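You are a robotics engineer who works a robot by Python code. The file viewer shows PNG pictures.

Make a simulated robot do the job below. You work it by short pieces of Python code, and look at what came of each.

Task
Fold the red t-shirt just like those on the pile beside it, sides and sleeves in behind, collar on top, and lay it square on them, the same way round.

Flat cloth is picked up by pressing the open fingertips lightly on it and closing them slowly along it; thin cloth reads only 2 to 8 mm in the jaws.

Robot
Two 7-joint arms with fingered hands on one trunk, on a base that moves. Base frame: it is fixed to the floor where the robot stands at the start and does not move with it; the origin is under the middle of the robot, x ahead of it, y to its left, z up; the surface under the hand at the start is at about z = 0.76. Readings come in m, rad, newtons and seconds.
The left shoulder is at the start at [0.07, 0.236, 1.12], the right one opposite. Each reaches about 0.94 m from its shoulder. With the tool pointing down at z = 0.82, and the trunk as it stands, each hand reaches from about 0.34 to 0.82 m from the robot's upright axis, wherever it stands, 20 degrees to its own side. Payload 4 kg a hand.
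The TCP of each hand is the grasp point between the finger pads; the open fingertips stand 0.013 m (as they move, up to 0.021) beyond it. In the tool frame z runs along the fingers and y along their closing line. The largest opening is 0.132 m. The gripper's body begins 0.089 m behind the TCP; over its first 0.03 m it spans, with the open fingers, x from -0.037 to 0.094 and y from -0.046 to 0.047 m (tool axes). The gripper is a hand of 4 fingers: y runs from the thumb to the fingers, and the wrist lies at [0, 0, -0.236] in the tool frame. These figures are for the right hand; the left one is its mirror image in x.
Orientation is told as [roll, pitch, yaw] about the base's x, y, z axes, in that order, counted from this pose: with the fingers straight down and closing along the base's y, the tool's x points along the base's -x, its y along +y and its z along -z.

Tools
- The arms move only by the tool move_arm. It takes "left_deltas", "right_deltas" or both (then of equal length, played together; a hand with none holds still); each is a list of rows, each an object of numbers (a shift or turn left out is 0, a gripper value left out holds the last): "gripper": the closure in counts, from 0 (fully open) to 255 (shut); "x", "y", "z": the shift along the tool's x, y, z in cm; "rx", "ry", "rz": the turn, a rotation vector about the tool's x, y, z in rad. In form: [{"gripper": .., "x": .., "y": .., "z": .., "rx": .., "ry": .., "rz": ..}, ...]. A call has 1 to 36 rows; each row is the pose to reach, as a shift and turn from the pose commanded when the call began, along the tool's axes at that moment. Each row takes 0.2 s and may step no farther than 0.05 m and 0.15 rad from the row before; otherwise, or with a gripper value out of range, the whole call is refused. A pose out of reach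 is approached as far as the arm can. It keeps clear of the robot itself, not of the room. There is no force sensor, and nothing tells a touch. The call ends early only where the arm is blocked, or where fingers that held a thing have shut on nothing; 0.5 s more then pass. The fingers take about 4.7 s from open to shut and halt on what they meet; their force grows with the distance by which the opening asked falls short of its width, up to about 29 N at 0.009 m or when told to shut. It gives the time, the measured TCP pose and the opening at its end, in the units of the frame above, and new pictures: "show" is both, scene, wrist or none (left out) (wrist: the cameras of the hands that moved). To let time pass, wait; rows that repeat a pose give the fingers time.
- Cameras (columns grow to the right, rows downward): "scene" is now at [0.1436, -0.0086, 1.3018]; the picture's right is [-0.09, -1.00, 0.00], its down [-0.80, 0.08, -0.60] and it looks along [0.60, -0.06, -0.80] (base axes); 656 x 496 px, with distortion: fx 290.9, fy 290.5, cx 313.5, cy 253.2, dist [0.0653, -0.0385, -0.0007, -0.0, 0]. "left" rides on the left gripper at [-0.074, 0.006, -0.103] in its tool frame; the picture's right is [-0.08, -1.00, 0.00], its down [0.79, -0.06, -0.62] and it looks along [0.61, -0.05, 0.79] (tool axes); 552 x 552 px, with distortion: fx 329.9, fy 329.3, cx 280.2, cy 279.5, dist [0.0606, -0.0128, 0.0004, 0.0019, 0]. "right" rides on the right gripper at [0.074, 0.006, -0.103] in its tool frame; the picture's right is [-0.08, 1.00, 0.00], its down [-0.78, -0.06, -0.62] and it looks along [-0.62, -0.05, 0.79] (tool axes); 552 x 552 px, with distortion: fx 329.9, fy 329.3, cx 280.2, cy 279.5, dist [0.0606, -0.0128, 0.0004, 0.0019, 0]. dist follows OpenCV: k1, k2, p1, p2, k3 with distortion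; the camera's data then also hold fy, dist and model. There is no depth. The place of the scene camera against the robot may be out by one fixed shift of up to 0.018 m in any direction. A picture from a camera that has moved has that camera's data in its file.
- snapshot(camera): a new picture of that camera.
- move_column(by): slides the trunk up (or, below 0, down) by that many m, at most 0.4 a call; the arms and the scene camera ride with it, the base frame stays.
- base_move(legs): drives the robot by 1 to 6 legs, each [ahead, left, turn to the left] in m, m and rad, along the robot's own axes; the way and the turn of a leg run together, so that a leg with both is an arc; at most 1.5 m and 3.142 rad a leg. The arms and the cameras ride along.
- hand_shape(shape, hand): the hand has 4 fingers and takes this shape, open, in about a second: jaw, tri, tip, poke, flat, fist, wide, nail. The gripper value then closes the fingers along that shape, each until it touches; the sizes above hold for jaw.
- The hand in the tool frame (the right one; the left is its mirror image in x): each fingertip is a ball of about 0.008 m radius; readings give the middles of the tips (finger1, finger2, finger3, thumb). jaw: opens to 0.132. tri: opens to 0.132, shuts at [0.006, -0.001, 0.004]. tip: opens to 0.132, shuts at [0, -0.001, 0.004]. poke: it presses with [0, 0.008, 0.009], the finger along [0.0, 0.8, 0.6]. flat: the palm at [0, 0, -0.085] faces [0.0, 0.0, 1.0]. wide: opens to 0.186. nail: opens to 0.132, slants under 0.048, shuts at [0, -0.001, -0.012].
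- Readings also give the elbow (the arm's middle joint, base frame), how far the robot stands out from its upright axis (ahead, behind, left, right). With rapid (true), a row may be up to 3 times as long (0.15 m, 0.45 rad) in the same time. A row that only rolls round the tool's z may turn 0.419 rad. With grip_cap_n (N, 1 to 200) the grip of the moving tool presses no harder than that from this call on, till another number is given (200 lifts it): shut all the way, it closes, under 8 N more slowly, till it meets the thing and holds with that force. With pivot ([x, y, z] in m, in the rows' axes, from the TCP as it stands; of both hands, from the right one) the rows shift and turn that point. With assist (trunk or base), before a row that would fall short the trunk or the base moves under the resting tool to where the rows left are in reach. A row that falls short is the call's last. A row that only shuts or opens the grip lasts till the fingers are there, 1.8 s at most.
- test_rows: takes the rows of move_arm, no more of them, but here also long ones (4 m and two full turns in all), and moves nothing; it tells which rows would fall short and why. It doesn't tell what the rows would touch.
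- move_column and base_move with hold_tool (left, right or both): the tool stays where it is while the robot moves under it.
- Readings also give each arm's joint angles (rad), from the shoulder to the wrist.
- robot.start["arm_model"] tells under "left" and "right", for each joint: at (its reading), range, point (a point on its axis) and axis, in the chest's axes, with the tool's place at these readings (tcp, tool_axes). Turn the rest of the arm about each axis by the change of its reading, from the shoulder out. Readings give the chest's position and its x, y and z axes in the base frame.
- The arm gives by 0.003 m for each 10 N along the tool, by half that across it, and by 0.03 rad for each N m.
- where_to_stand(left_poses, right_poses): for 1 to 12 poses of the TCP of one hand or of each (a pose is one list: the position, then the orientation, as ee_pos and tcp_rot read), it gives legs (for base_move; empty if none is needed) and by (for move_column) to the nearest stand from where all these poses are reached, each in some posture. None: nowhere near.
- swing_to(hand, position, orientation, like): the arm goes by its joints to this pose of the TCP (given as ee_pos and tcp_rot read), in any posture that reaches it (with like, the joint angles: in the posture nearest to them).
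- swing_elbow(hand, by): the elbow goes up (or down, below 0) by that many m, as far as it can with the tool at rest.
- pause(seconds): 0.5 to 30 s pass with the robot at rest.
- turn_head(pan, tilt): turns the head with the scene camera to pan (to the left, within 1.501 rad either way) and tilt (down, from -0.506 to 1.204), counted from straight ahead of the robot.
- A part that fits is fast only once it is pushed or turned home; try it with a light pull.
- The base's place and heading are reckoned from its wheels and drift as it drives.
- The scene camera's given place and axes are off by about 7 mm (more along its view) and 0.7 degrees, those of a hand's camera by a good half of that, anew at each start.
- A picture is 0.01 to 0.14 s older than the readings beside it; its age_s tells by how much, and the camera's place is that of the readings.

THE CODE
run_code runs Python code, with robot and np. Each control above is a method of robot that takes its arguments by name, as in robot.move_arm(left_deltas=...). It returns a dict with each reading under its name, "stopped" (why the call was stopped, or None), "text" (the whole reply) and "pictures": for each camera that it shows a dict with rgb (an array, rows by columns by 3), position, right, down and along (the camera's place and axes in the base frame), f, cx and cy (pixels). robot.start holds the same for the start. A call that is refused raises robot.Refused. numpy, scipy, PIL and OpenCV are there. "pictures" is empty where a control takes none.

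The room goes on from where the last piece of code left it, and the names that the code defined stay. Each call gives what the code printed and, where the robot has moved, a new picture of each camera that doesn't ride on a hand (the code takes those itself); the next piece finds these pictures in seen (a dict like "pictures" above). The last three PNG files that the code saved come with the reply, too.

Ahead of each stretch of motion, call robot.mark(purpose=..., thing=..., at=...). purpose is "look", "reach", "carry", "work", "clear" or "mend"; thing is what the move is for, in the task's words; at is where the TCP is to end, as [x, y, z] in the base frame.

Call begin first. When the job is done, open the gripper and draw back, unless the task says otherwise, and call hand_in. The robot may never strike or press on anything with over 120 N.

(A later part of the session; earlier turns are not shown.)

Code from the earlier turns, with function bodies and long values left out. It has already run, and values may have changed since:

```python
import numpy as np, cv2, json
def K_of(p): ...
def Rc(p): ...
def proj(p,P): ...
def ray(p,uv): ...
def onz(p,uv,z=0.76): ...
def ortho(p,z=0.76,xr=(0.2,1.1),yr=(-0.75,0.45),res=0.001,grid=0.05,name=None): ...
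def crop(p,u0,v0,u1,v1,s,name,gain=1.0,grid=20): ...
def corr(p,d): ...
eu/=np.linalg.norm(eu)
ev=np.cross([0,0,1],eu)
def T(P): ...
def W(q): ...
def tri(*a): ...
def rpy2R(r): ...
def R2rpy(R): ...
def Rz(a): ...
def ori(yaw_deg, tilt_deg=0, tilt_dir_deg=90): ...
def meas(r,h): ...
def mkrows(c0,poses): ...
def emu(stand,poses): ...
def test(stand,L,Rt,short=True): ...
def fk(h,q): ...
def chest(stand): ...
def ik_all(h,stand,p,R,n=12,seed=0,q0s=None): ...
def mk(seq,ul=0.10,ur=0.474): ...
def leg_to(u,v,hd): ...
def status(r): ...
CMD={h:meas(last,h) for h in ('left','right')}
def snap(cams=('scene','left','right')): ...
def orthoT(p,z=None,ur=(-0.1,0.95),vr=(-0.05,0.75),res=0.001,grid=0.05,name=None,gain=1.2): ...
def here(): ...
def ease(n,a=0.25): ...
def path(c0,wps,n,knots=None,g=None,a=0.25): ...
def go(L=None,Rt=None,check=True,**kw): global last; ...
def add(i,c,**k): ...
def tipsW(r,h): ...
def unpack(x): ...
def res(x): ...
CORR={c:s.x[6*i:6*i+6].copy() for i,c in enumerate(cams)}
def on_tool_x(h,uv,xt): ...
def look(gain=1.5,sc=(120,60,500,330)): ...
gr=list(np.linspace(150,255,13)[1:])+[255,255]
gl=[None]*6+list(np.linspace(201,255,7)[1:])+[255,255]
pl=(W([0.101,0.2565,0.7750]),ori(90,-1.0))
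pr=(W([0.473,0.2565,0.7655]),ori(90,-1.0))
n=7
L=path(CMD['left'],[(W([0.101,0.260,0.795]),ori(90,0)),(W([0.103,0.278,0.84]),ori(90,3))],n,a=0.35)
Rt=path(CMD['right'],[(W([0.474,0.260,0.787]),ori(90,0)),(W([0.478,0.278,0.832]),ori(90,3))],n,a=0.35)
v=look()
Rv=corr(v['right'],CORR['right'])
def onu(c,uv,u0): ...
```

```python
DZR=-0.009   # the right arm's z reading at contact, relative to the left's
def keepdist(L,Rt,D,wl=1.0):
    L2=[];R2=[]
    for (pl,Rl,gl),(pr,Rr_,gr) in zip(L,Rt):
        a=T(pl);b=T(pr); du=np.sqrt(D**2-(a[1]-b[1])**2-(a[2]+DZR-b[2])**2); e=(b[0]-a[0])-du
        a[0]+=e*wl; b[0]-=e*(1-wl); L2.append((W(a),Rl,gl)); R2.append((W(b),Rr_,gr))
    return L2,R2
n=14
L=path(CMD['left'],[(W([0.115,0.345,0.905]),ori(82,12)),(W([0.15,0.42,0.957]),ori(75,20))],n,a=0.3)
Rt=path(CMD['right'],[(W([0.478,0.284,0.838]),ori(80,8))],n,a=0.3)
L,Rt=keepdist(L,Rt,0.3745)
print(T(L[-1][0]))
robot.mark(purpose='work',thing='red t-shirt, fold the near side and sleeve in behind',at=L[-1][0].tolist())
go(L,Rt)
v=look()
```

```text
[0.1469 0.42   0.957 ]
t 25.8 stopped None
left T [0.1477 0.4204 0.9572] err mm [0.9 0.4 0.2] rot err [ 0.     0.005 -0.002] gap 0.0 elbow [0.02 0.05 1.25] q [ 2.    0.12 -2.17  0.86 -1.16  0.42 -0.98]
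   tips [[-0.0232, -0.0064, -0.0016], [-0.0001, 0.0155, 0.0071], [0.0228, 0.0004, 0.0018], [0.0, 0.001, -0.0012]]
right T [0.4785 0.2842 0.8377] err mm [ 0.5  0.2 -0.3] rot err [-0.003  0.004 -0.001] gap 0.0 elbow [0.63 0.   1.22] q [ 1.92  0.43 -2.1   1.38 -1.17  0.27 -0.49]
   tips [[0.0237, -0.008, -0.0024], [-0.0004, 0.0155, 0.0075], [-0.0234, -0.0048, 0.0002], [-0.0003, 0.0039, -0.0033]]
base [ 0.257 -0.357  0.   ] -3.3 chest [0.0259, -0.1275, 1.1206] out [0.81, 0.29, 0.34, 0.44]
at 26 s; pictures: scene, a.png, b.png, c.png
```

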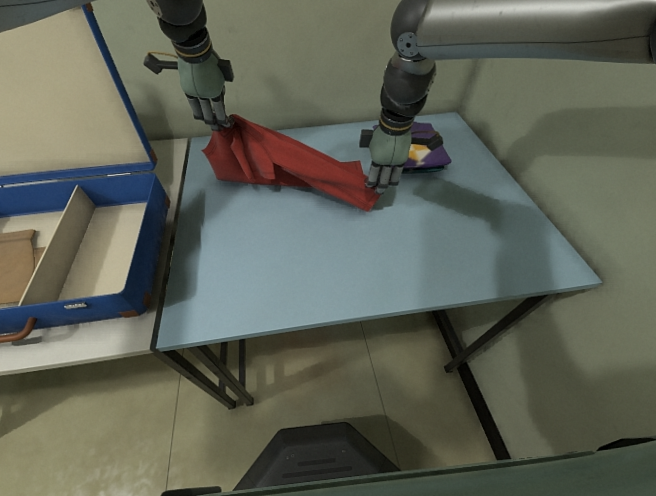

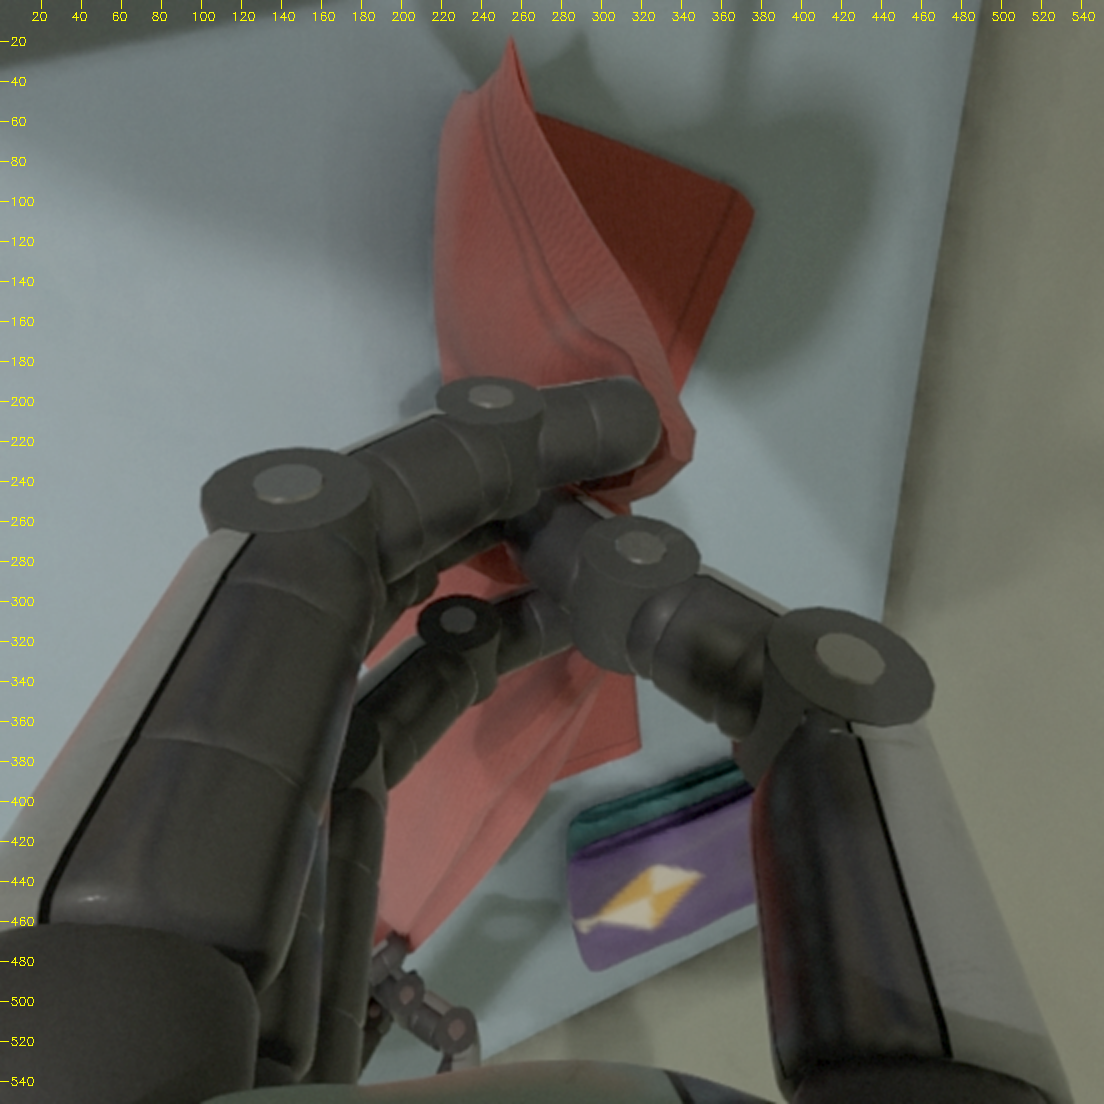

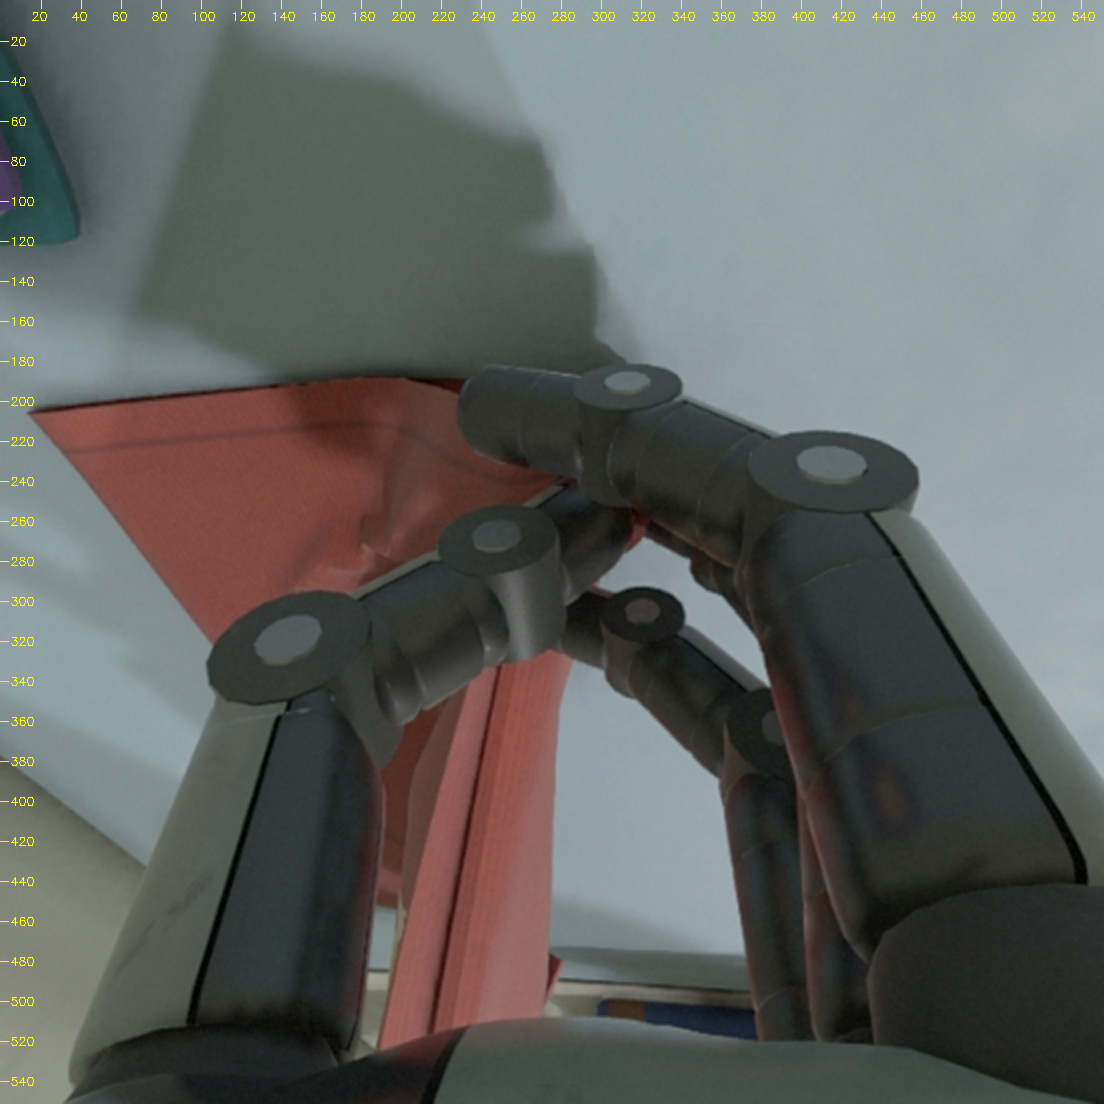

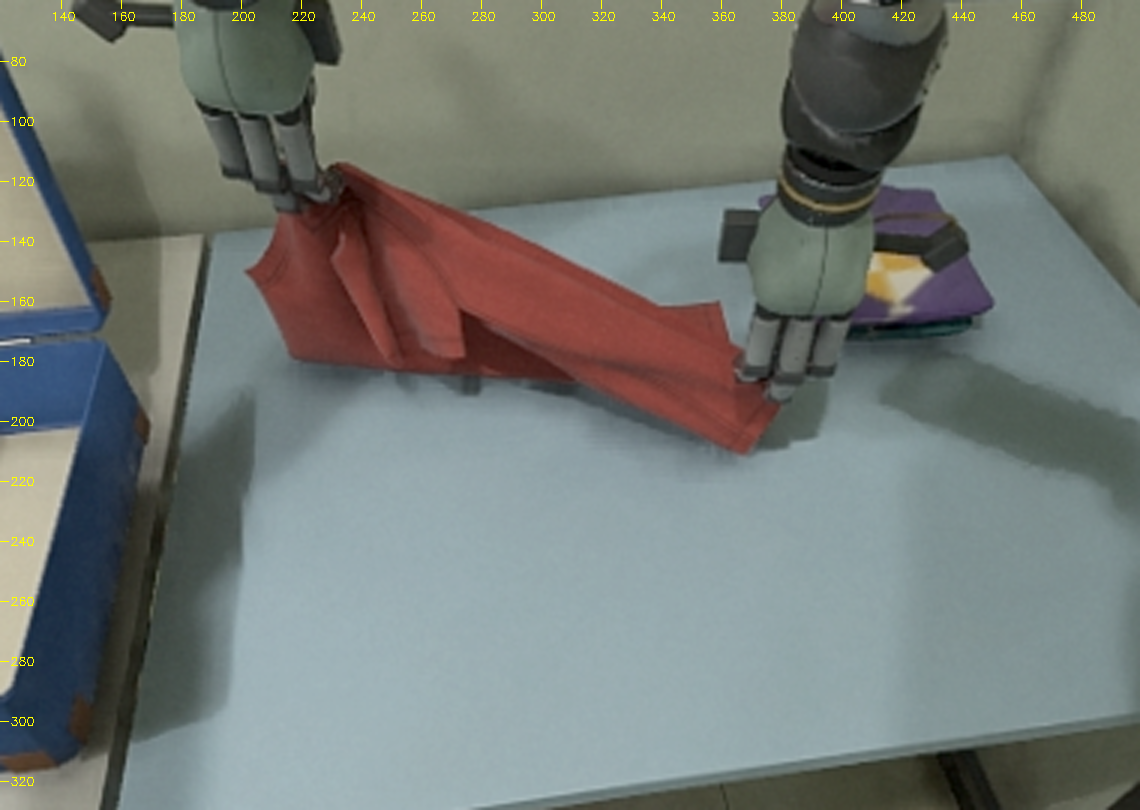

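```python
n=20
kn=[0,0.40,0.78,1]
L=path(CMD['left'],[(W([0.125,0.342,0.892]),ori(80,26)),(W([0.105,0.275,0.822]),ori(87,32)),(W([0.101,0.238,0.791]),ori(90,35))],n,knots=kn,a=0.25)
Rt=path(CMD['right'],[(W([0.478,0.275,0.832]),ori(83,18)),(W([0.477,0.260,0.805]),ori(88,29)),(W([0.476,0.240,0.782]),ori(90,35))],n,knots=kn,a=0.25)
L,Rt=keepdist(L,Rt,0.3755)
robot.mark(purpose='work',thing='red t-shirt, fold the near side and sleeve in behind',at=L[-1][0].tolist())
go(L,Rt)
v=look()
```

```text
t 30.5 stopped None
left T [0.1005 0.2378 0.791 ] err mm [ 0.  -0.2  0. ] rot err [ 0.    -0.    -0.003] gap 0.0 elbow [-0.15  0.02  1.19] q [ 1.87  0.64 -2.17  2.05 -0.98 -0.57 -0.2 ]
   tips [[-0.0236, -0.0071, -0.0031], [-0.0001, 0.0155, 0.0071], [0.0228, 0.0004, 0.0018], [0.0002, 0.0019, -0.0008]]
right T [0.4759 0.2395 0.7819] err mm [-0.1 -0.5 -0.1] rot err [ 0.003  0.003 -0.001] gap 0.0 elbow [ 0.71 -0.04  1.18] q [ 1.86  0.69 -2.2   1.98 -0.82 -0.53 -0.46]
   tips [[0.0237, -0.008, -0.0024], [-0.0004, 0.0155, 0.0075], [-0.024, -0.0037, 0.0003], [-0.0004, 0.0052, -0.0028]]
base [ 0.257 -0.357  0.   ] -3.3 chest [0.0245, -0.1271, 1.1218] out [0.64, 0.29, 0.5, 0.52]
at 31 s; pictures: scene, a.png, b.png, c.png
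```

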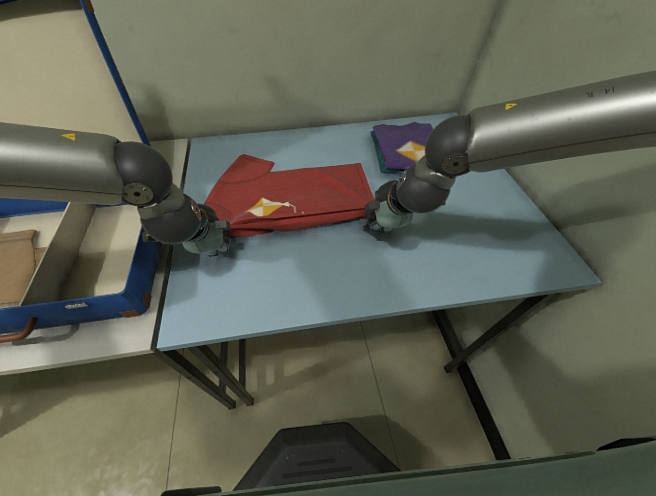

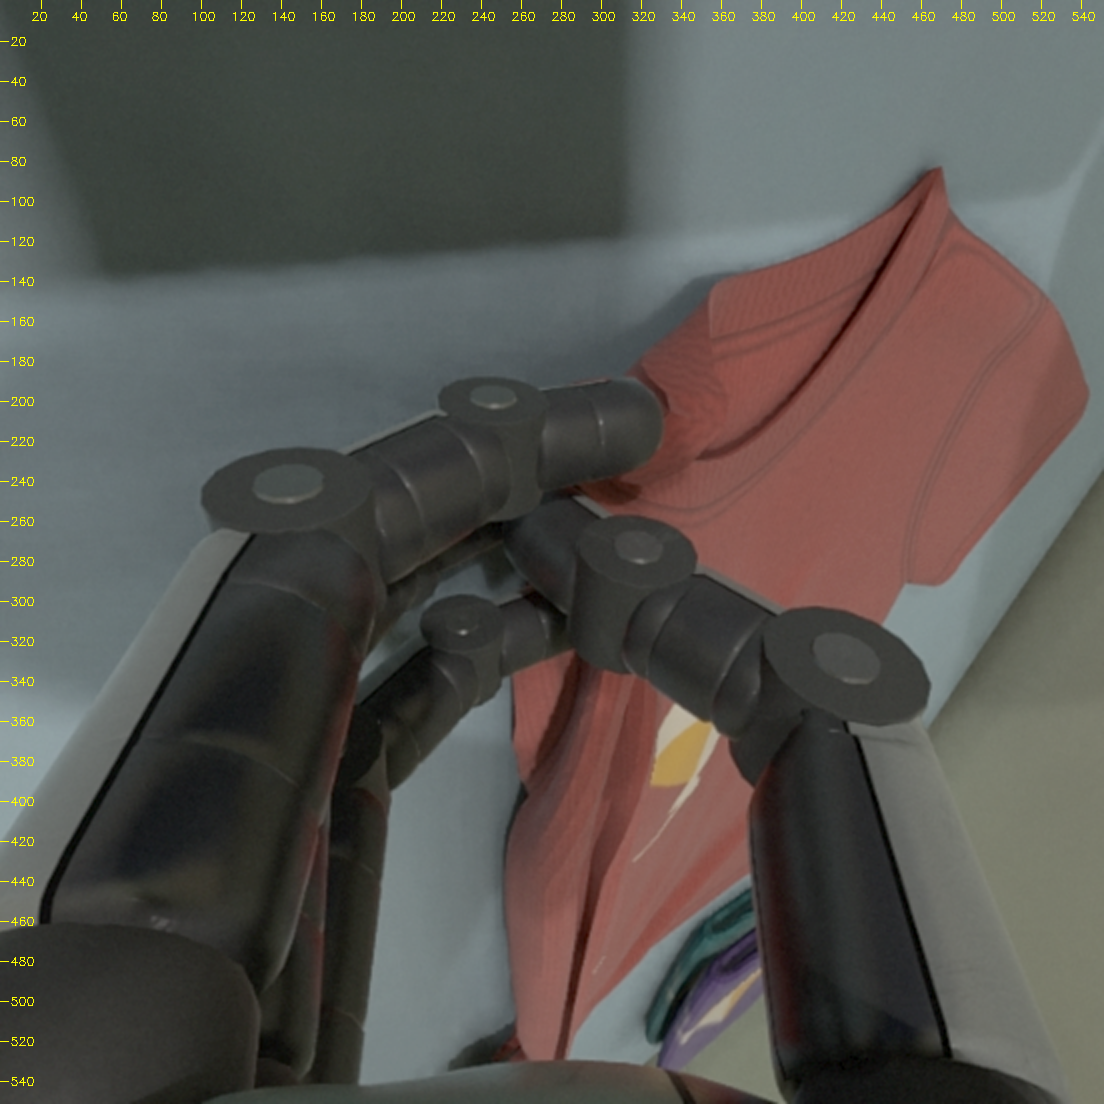

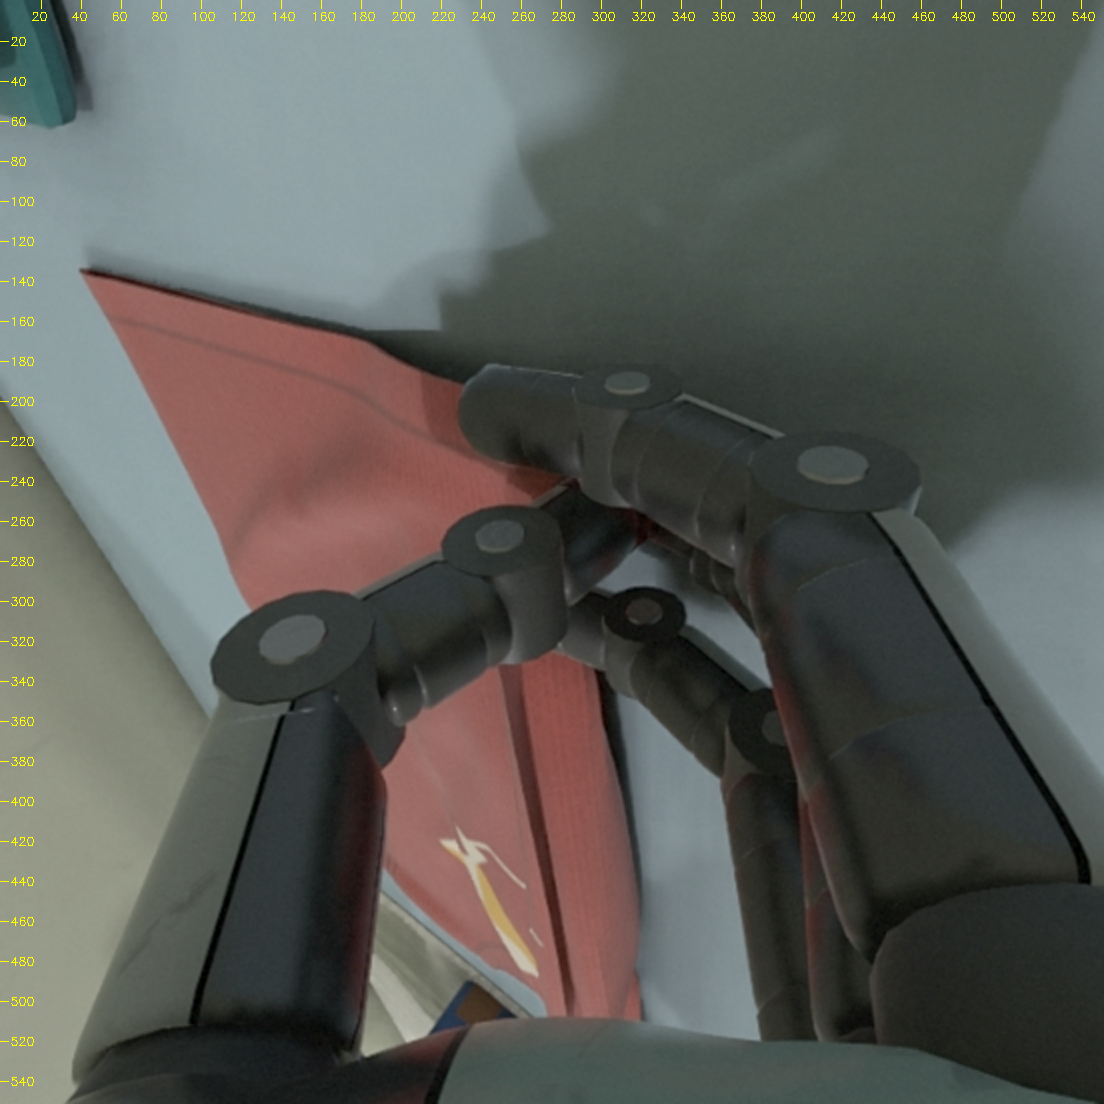

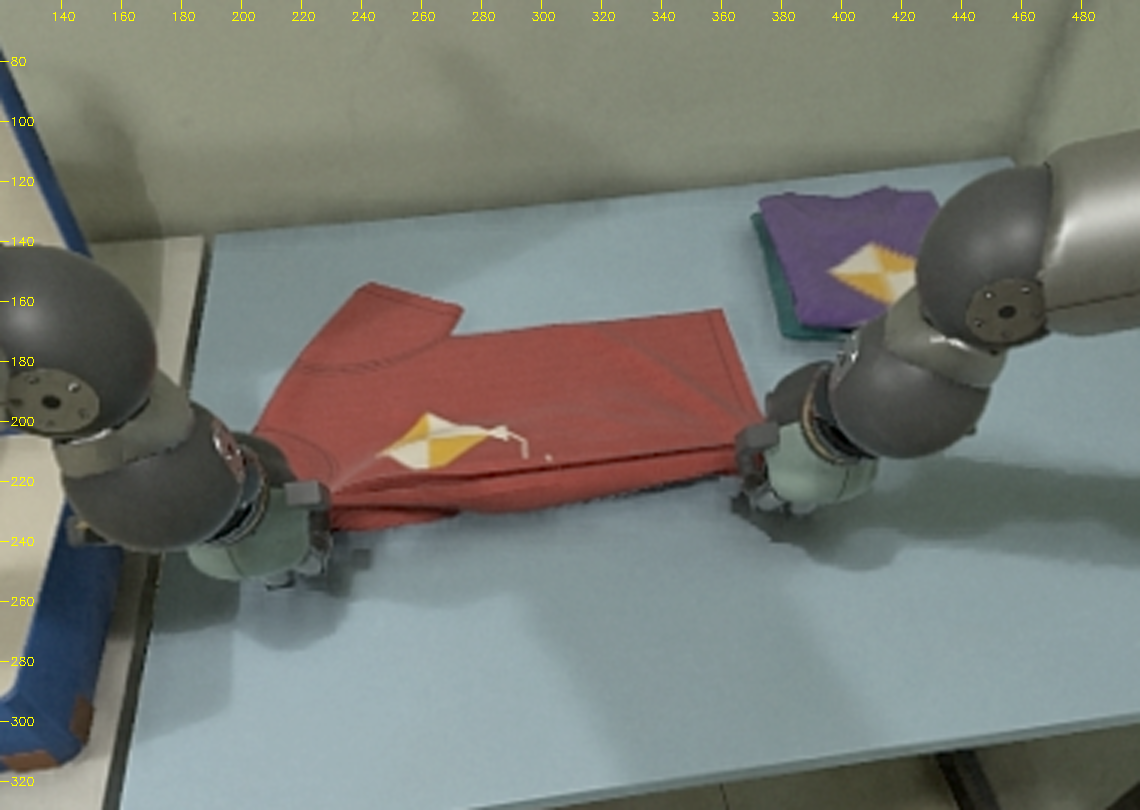

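```python
robot.mark(purpose='clear',thing='red t-shirt',at=W([0.10,0.235,0.875]).tolist())
def rel(h,wp1,wp2,n1=6,n2=9,g1=190,g2=135):
    a=path(CMD[h],[wp1],n1,g=list(np.linspace(255,g1,n1+1)[1:]),a=0.01)
    b=path(wp1,wp2,n2,g=list(np.maximum(g2,g1-11*np.arange(1,n2+1.))),a=0.35)
    return a+b
L=rel('left',(W([0.1005,0.237,0.797]),ori(90,35)),[(W([0.1005,0.222,0.83]),ori(90,27)),(W([0.102,0.235,0.885]),ori(90,8))])
Rt=rel('right',(W([0.476,0.239,0.788]),ori(90,35)),[(W([0.476,0.224,0.821]),ori(90,27)),(W([0.474,0.235,0.876]),ori(90,8))])
go(L,Rt)
v=snap()
def o3(v,z=0.763,ur=(-0.05,0.65),vr=(0.1,0.65),res=0.0006):
    for c,nm in zip(('left','right','scene'),'abc'): orthoT(corr(v[c],CORR[c]),z=z,ur=ur,vr=vr,res=res,name=nm+'.png',gain=1.5)
o3(v)
Sv=corr(v['scene'],CORR['scene'])
print('lid rim',onu(Sv,[(155,163),(125,85),(92,2)],-0.031))
```

```text
t 35.2 stopped None
left T [0.1014 0.2347 0.8858] err mm [-0.6 -0.3  0.8] rot err [ 0.002  0.002 -0.003] gap 0.0614 elbow [-0.12  0.01  1.25] q [ 2.05  0.54 -2.05  1.71 -1.25  0.24 -0.39]
   tips [[-0.0225, 0.0395, 0.0053], [0.0004, 0.0381, 0.0055], [0.0228, 0.0385, 0.0056], [-0.0002, -0.0402, 0.0024]]
right T [0.4741 0.2351 0.8759] err mm [ 0.1  0.1 -0.1] rot err [0.006 0.003 0.003] gap 0.0614 elbow [ 0.66 -0.03  1.25] q [ 2.04  0.53 -2.09  1.63 -1.19  0.26 -0.54]
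   tips [[0.0233, 0.0388, 0.0051], [0.0, 0.0395, 0.0052], [-0.0223, 0.0388, 0.0061], [-0.0002, -0.0404, 0.004]]
base [ 0.257 -0.357  0.   ] -3.3 chest [0.0249, -0.1272, 1.1217] out [0.68, 0.29, 0.47, 0.47]
lid rim [[-0.031   0.4364  0.8474]
 [-0.031   0.4885  1.0019]
 [-0.031   0.5194  1.133 ]]
at 35 s; pictures: scene, a.png, b.png, c.png
```

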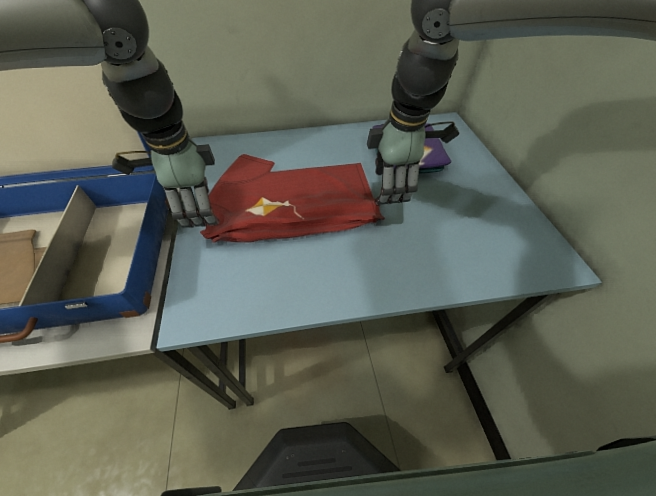

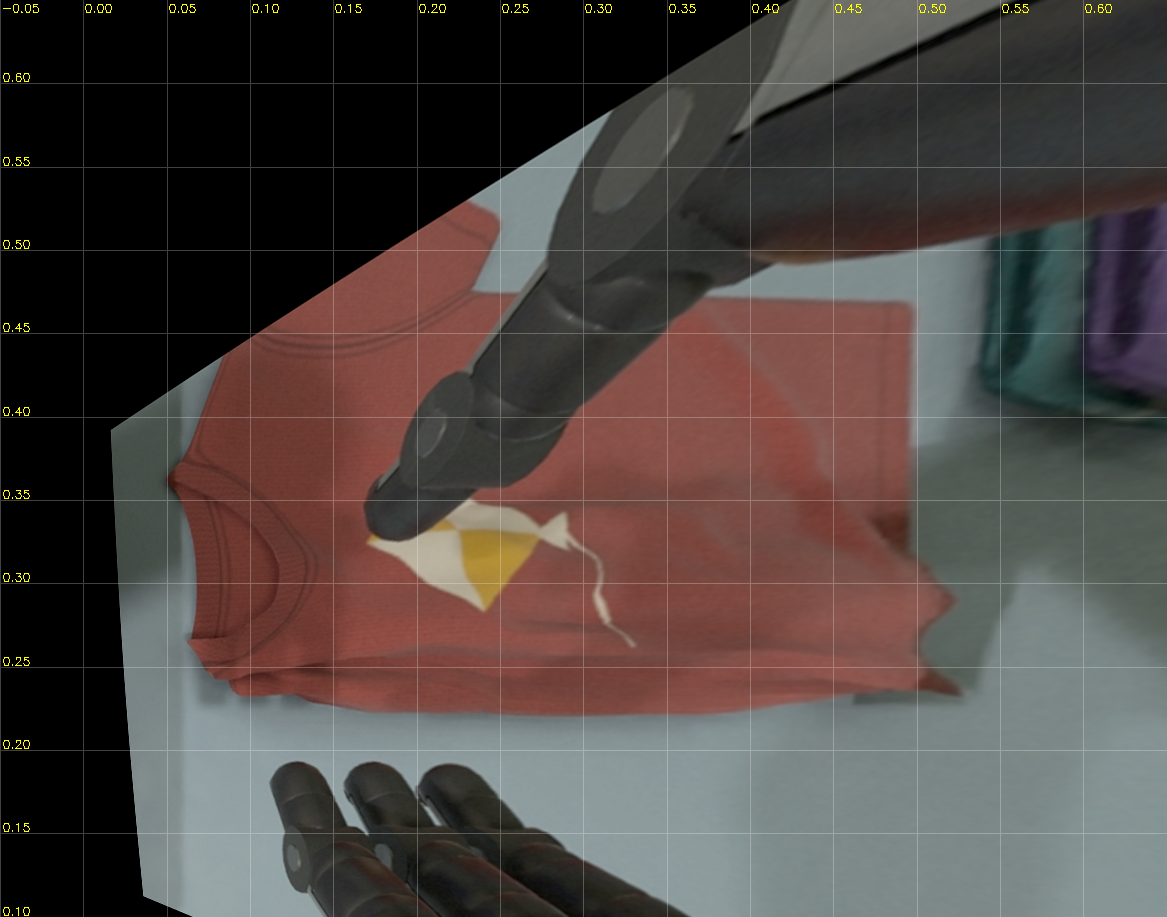

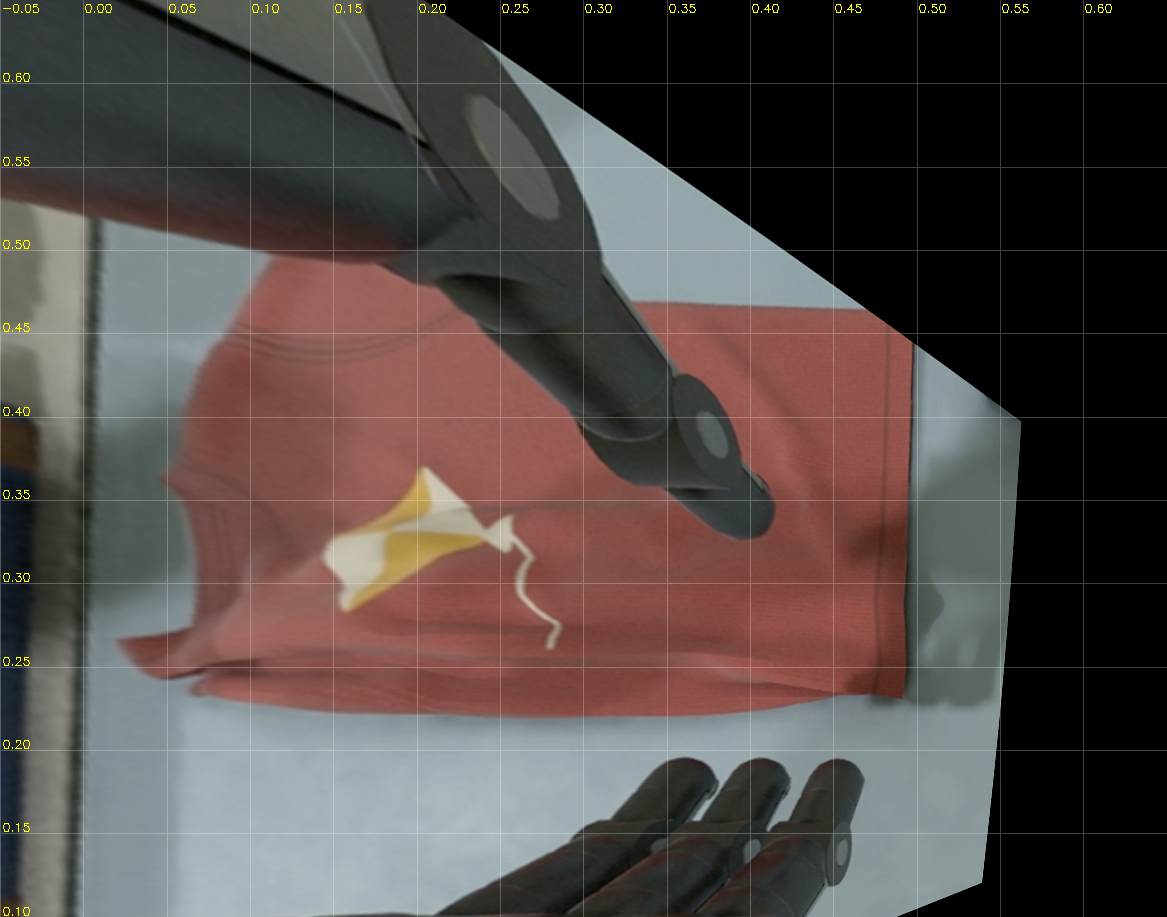

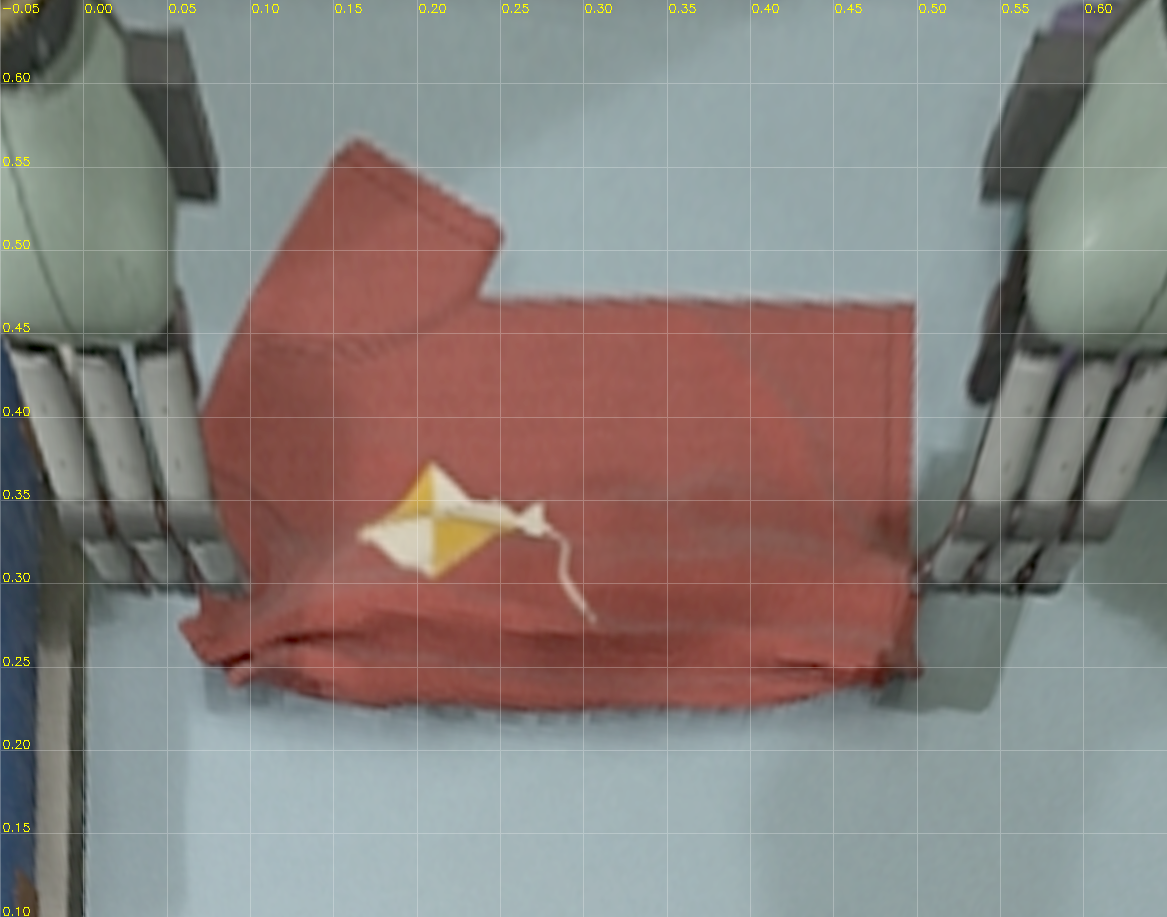

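```python
crop(v['left'],0,0,552,552,2,'a.png',1.5); crop(v['right'],0,0,552,552,2,'b.png',1.5); crop(v['scene'],190,140,400,260,6,'c.png',1.5)
```

```text
at 35 s; pictures: a.png, b.png, c.png
```

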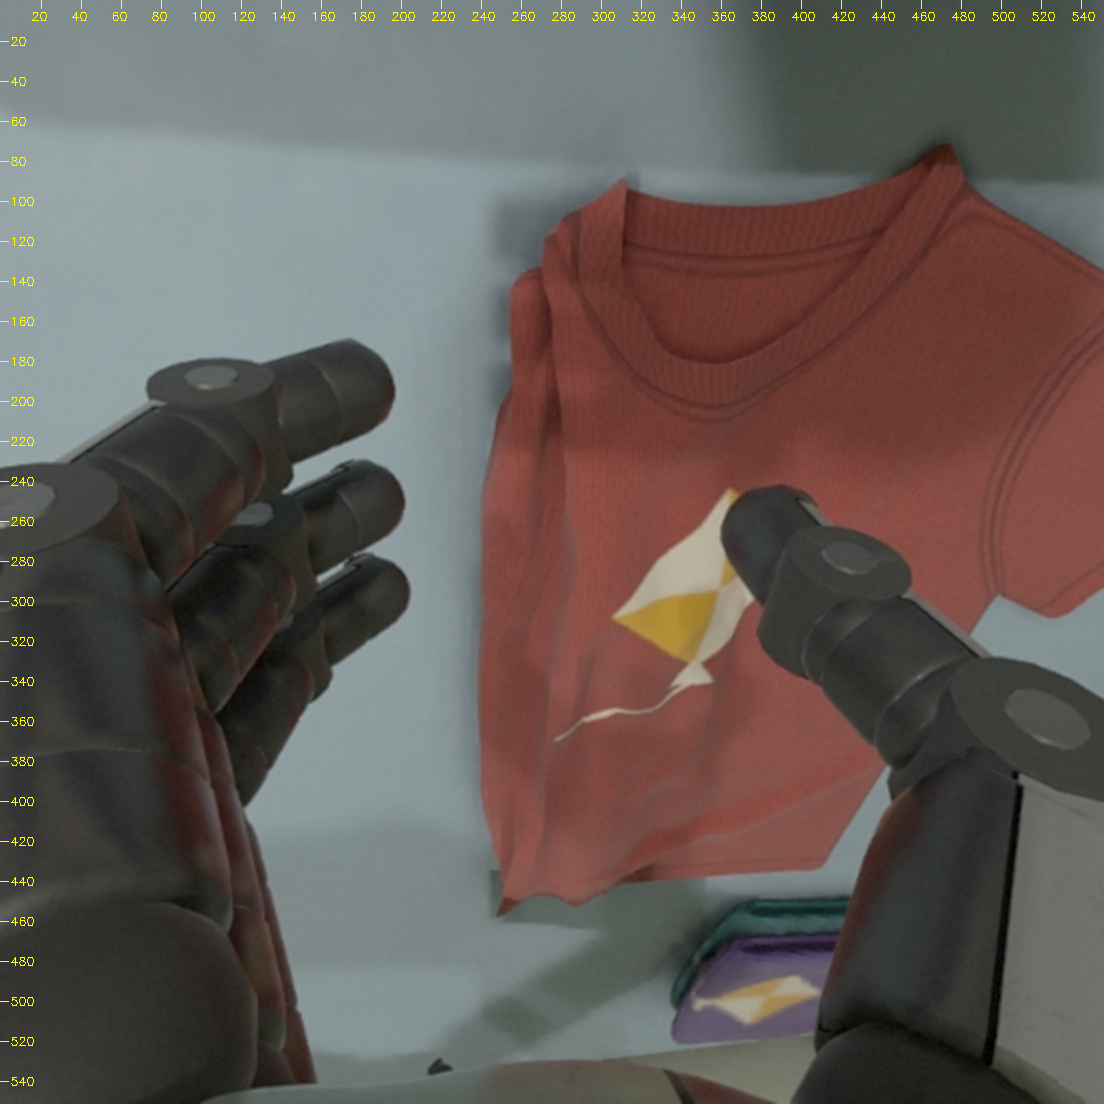

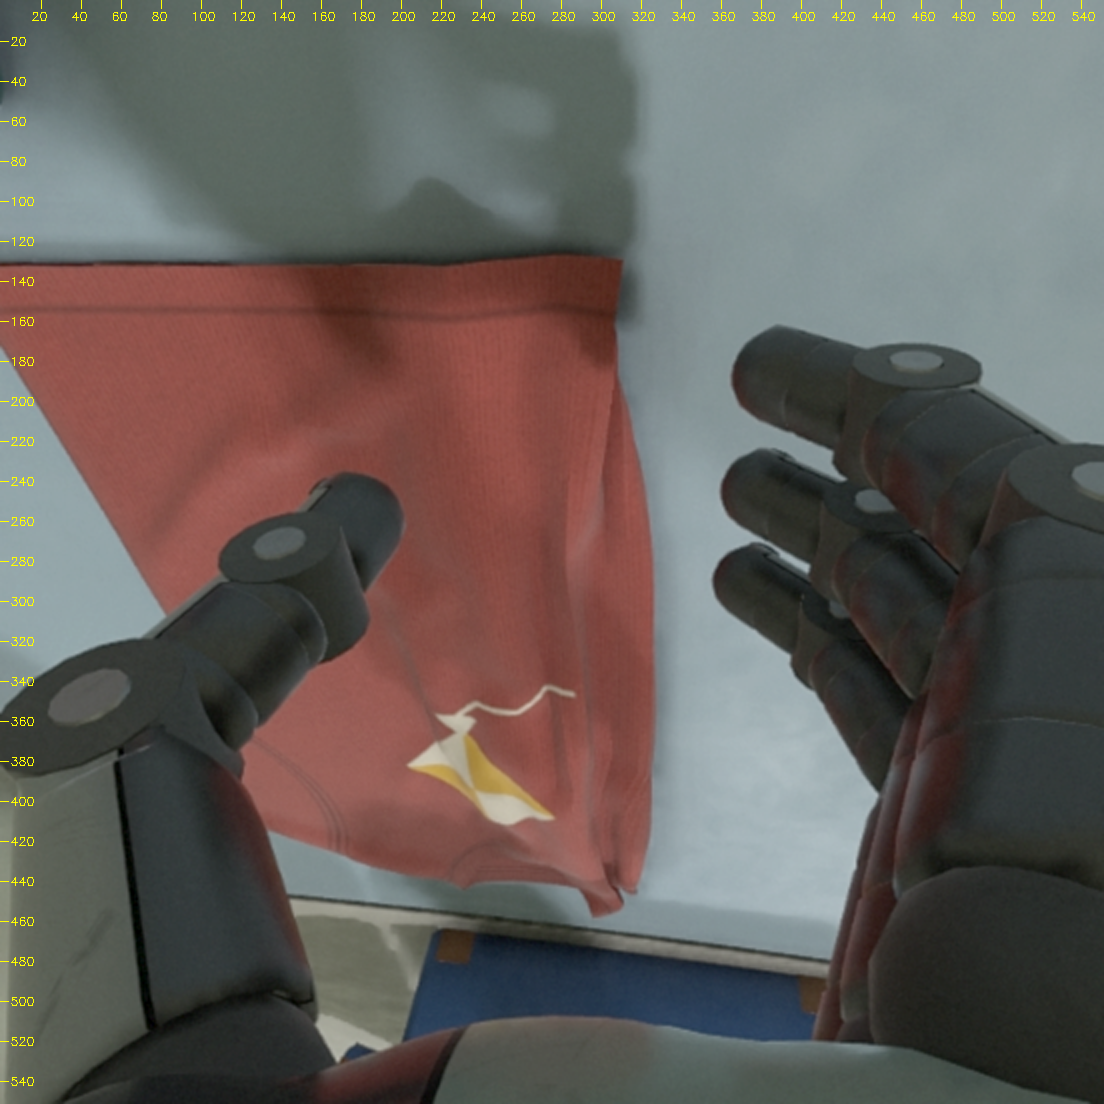

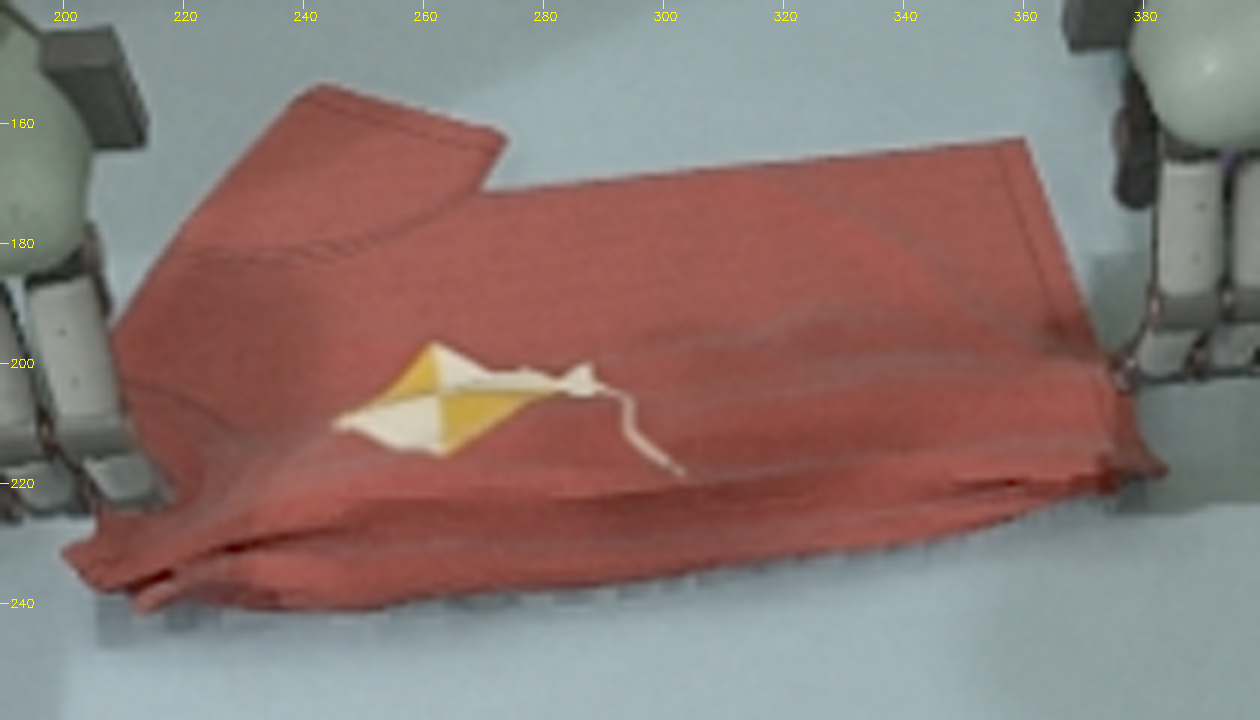

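```python
Lv,Rv,Sv=[corr(v[c],CORR[c]) for c in ('left','right','scene')]
def h2(x,y): return (x/2-0.5,y/2-0.5)
def s6(x,y): return (190+x/6-0.5,140+y/6-0.5)
for n,a in dict(kN=[(Lv,h2(611,618)),(Rv,h2(555,819)),(Sv,s6(440,457))],
  knot=[(Lv,h2(697,661)),(Rv,h2(465,731)),(Sv,s6(563,384))],
  tail=[(Lv,h2(554,741)),(Rv,h2(575,695)),(Sv,s6(686,476))],
  kC=[(Lv,h2(718,590)),(Sv,s6(440,394))],
  kF=[(Rv,h2(406,767)),(Sv,s6(434,342))],
  colN=[(Lv,h2(624,179)),(Rv,h2(594,917)),(Sv,s6(62,552))],
  colF=[(Lv,h2(948,143)),(Rv,h2(465,888))],
  hemN=[(Lv,h2(497,916)),(Rv,h2(622,261)),(Sv,s6(1168,469))],
  shN=[(Lv,h2(515,275)),(Rv,h2(637,892)),(Sv,s6(135,609))]).items():
    X,e=tri(*a); print(n,T(X),e)
crop(v['left'],320,430,420,530,10,'a.png',1.8)
```

```text
kN [0.2111 0.2736 0.7938] [np.float64(0.5), np.float64(0.1), np.float64(0.2)]
knot [0.2605 0.3233 0.7754] [np.float64(2.3), np.float64(2.5), np.float64(0.9)]
tail [0.3049 0.2573 0.7831] [np.float64(0.8), np.float64(0.7), np.float64(0.3)]
kC [0.2113 0.3238 0.7787] [np.float64(0.1), np.float64(0.0)]
kF [0.2095 0.3686 0.7668] [np.float64(0.0), np.float64(0.0)]
colN [0.0611 0.262  0.7783] [np.float64(2.7), np.float64(0.9), np.float64(0.9)]
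colF [0.0492 0.362  0.7636] [np.float64(1.2), np.float64(0.5)]
hemN [0.4951 0.2316 0.7782] [np.float64(1.4), np.float64(2.6), np.float64(0.9)]
shN [0.0885 0.2328 0.772 ] [np.float64(2.2), np.float64(0.7), np.float64(0.6)]
at 35 s; pictures: a.png
```

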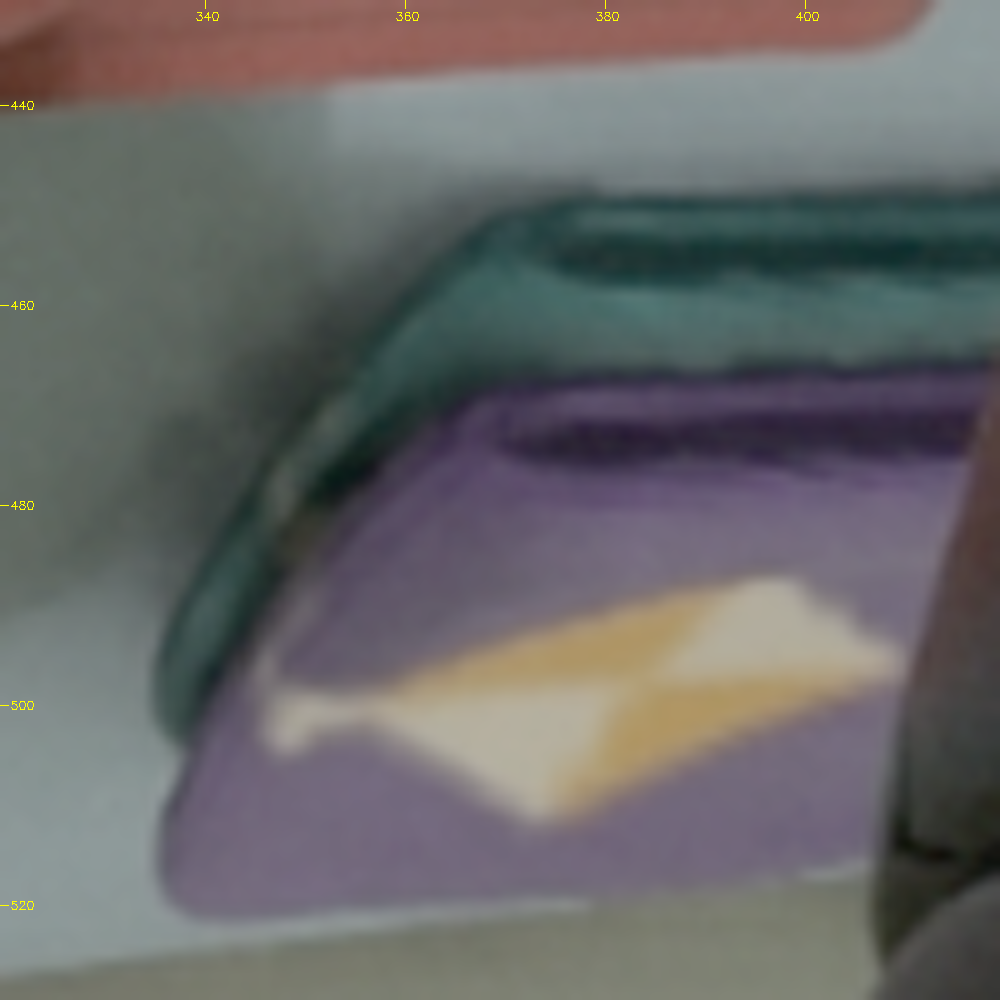

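```python
def mk(seq,ul=0.10,ur=0.470):
    return [(W([ul+du,v_,z]),ori(90,t),None) for v_,z,t,du in seq],[(W([ur+du,v_,z]),ori(90,t),None) for v_,z,t,du in seq]
s2=[(0.40,0.85,0,0),(0.405,0.77,0,0),(0.378,0.77,0,0),(0.32,0.86,0,0.005),(0.28,0.95,0,0.015),(0.30,1.04,5,0.025),(0.32,1.12,10,0.03),(0.23,1.02,0,0.03),(0.14,0.93,-10,0.03),(0.21,0.86,-25,0.03),(0.285,0.785,-35,0.03),(0.305,0.82,-25,0.03),(0.30,0.87,-8,0.03)]
for st in [(0.30,-0.22,0,0),(0.30,-0.20,0,0),(0.30,-0.24,0,0),(0.30,-0.21,0,0.05),(0.30,-0.21,0,0.1)]:
    a,b=mk(s2)
    # start from where the hands will be after the drive
    test(st,a,b)
```

```text
(0.3, -0.22, 0, 0) every row is in reach
(0.3, -0.2, 0, 0) every row is in reach
(0.3, -0.24, 0, 0) left hand would fall short: row 11 (row 11: joint 3, 5 at its end (1 is at the shoulder); short by 0.009 m and 0.017 rad; another  | right hand would fall short: row 11 (row 11: joint 3, 5 at its end (1 is at the shoulder); short by 0.009 m and 0.017 rad; another
(0.3, -0.21, 0, 0.05) every row is in reach
(0.3, -0.21, 0, 0.1) every row is in reach
at 35 s; pictures: scene
```

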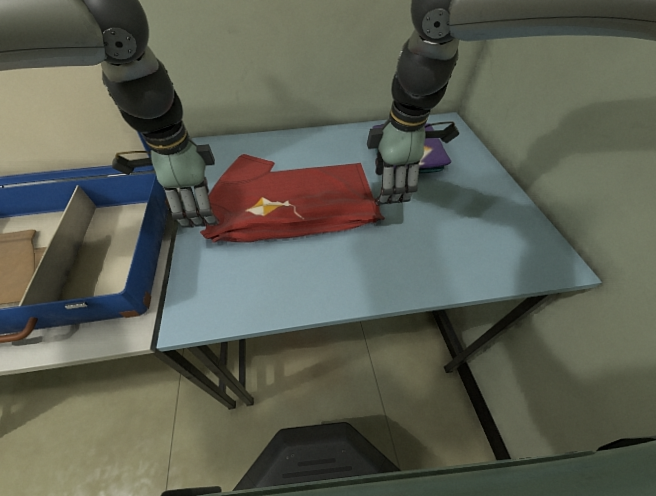

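```python
robot.mark(purpose='reach',thing='red t-shirt, far fold line',at=W([0.10,0.405,0.776]).tolist())
leg=leg_to(0.30,-0.21,0); print(leg)
last=robot.base_move(legs=[leg])
CMD={h:meas(last,h) for h in ('left','right')}
status(last)
v=snap(); o3(v)
```

```text
[0.14823040878594482, -0.03895089104392488, 0.05727299743211703]
t 37.4 stopped None
left T [0.1111 0.3751 0.885 ] err mm [0. 0. 0.] rot err [0. 0. 0.] gap 0.0614 elbow [-0.1   0.14  1.25] q [ 2.05  0.54 -2.05  1.71 -1.25  0.24 -0.38]
   tips [[-0.0225, 0.0395, 0.0053], [0.0004, 0.0381, 0.0055], [0.0228, 0.0385, 0.0056], [-0.0002, -0.0402, 0.0024]]
right T [0.4824 0.3964 0.8762] err mm [0. 0. 0.] rot err [0. 0. 0.] gap 0.0614 elbow [0.68 0.15 1.25] q [ 2.04  0.53 -2.09  1.64 -1.19  0.26 -0.54]
   tips [[0.0233, 0.0388, 0.0051], [0.0, 0.0395, 0.0052], [-0.0223, 0.0388, 0.0061], [-0.0002, -0.0404, 0.004]]
base [ 0.298 -0.215  0.   ] 0.1 chest [0.1807, -0.1285, 1.1214] out [0.68, 0.29, 0.47, 0.47]
at 37 s; pictures: scene, a.png, b.png, c.png
```

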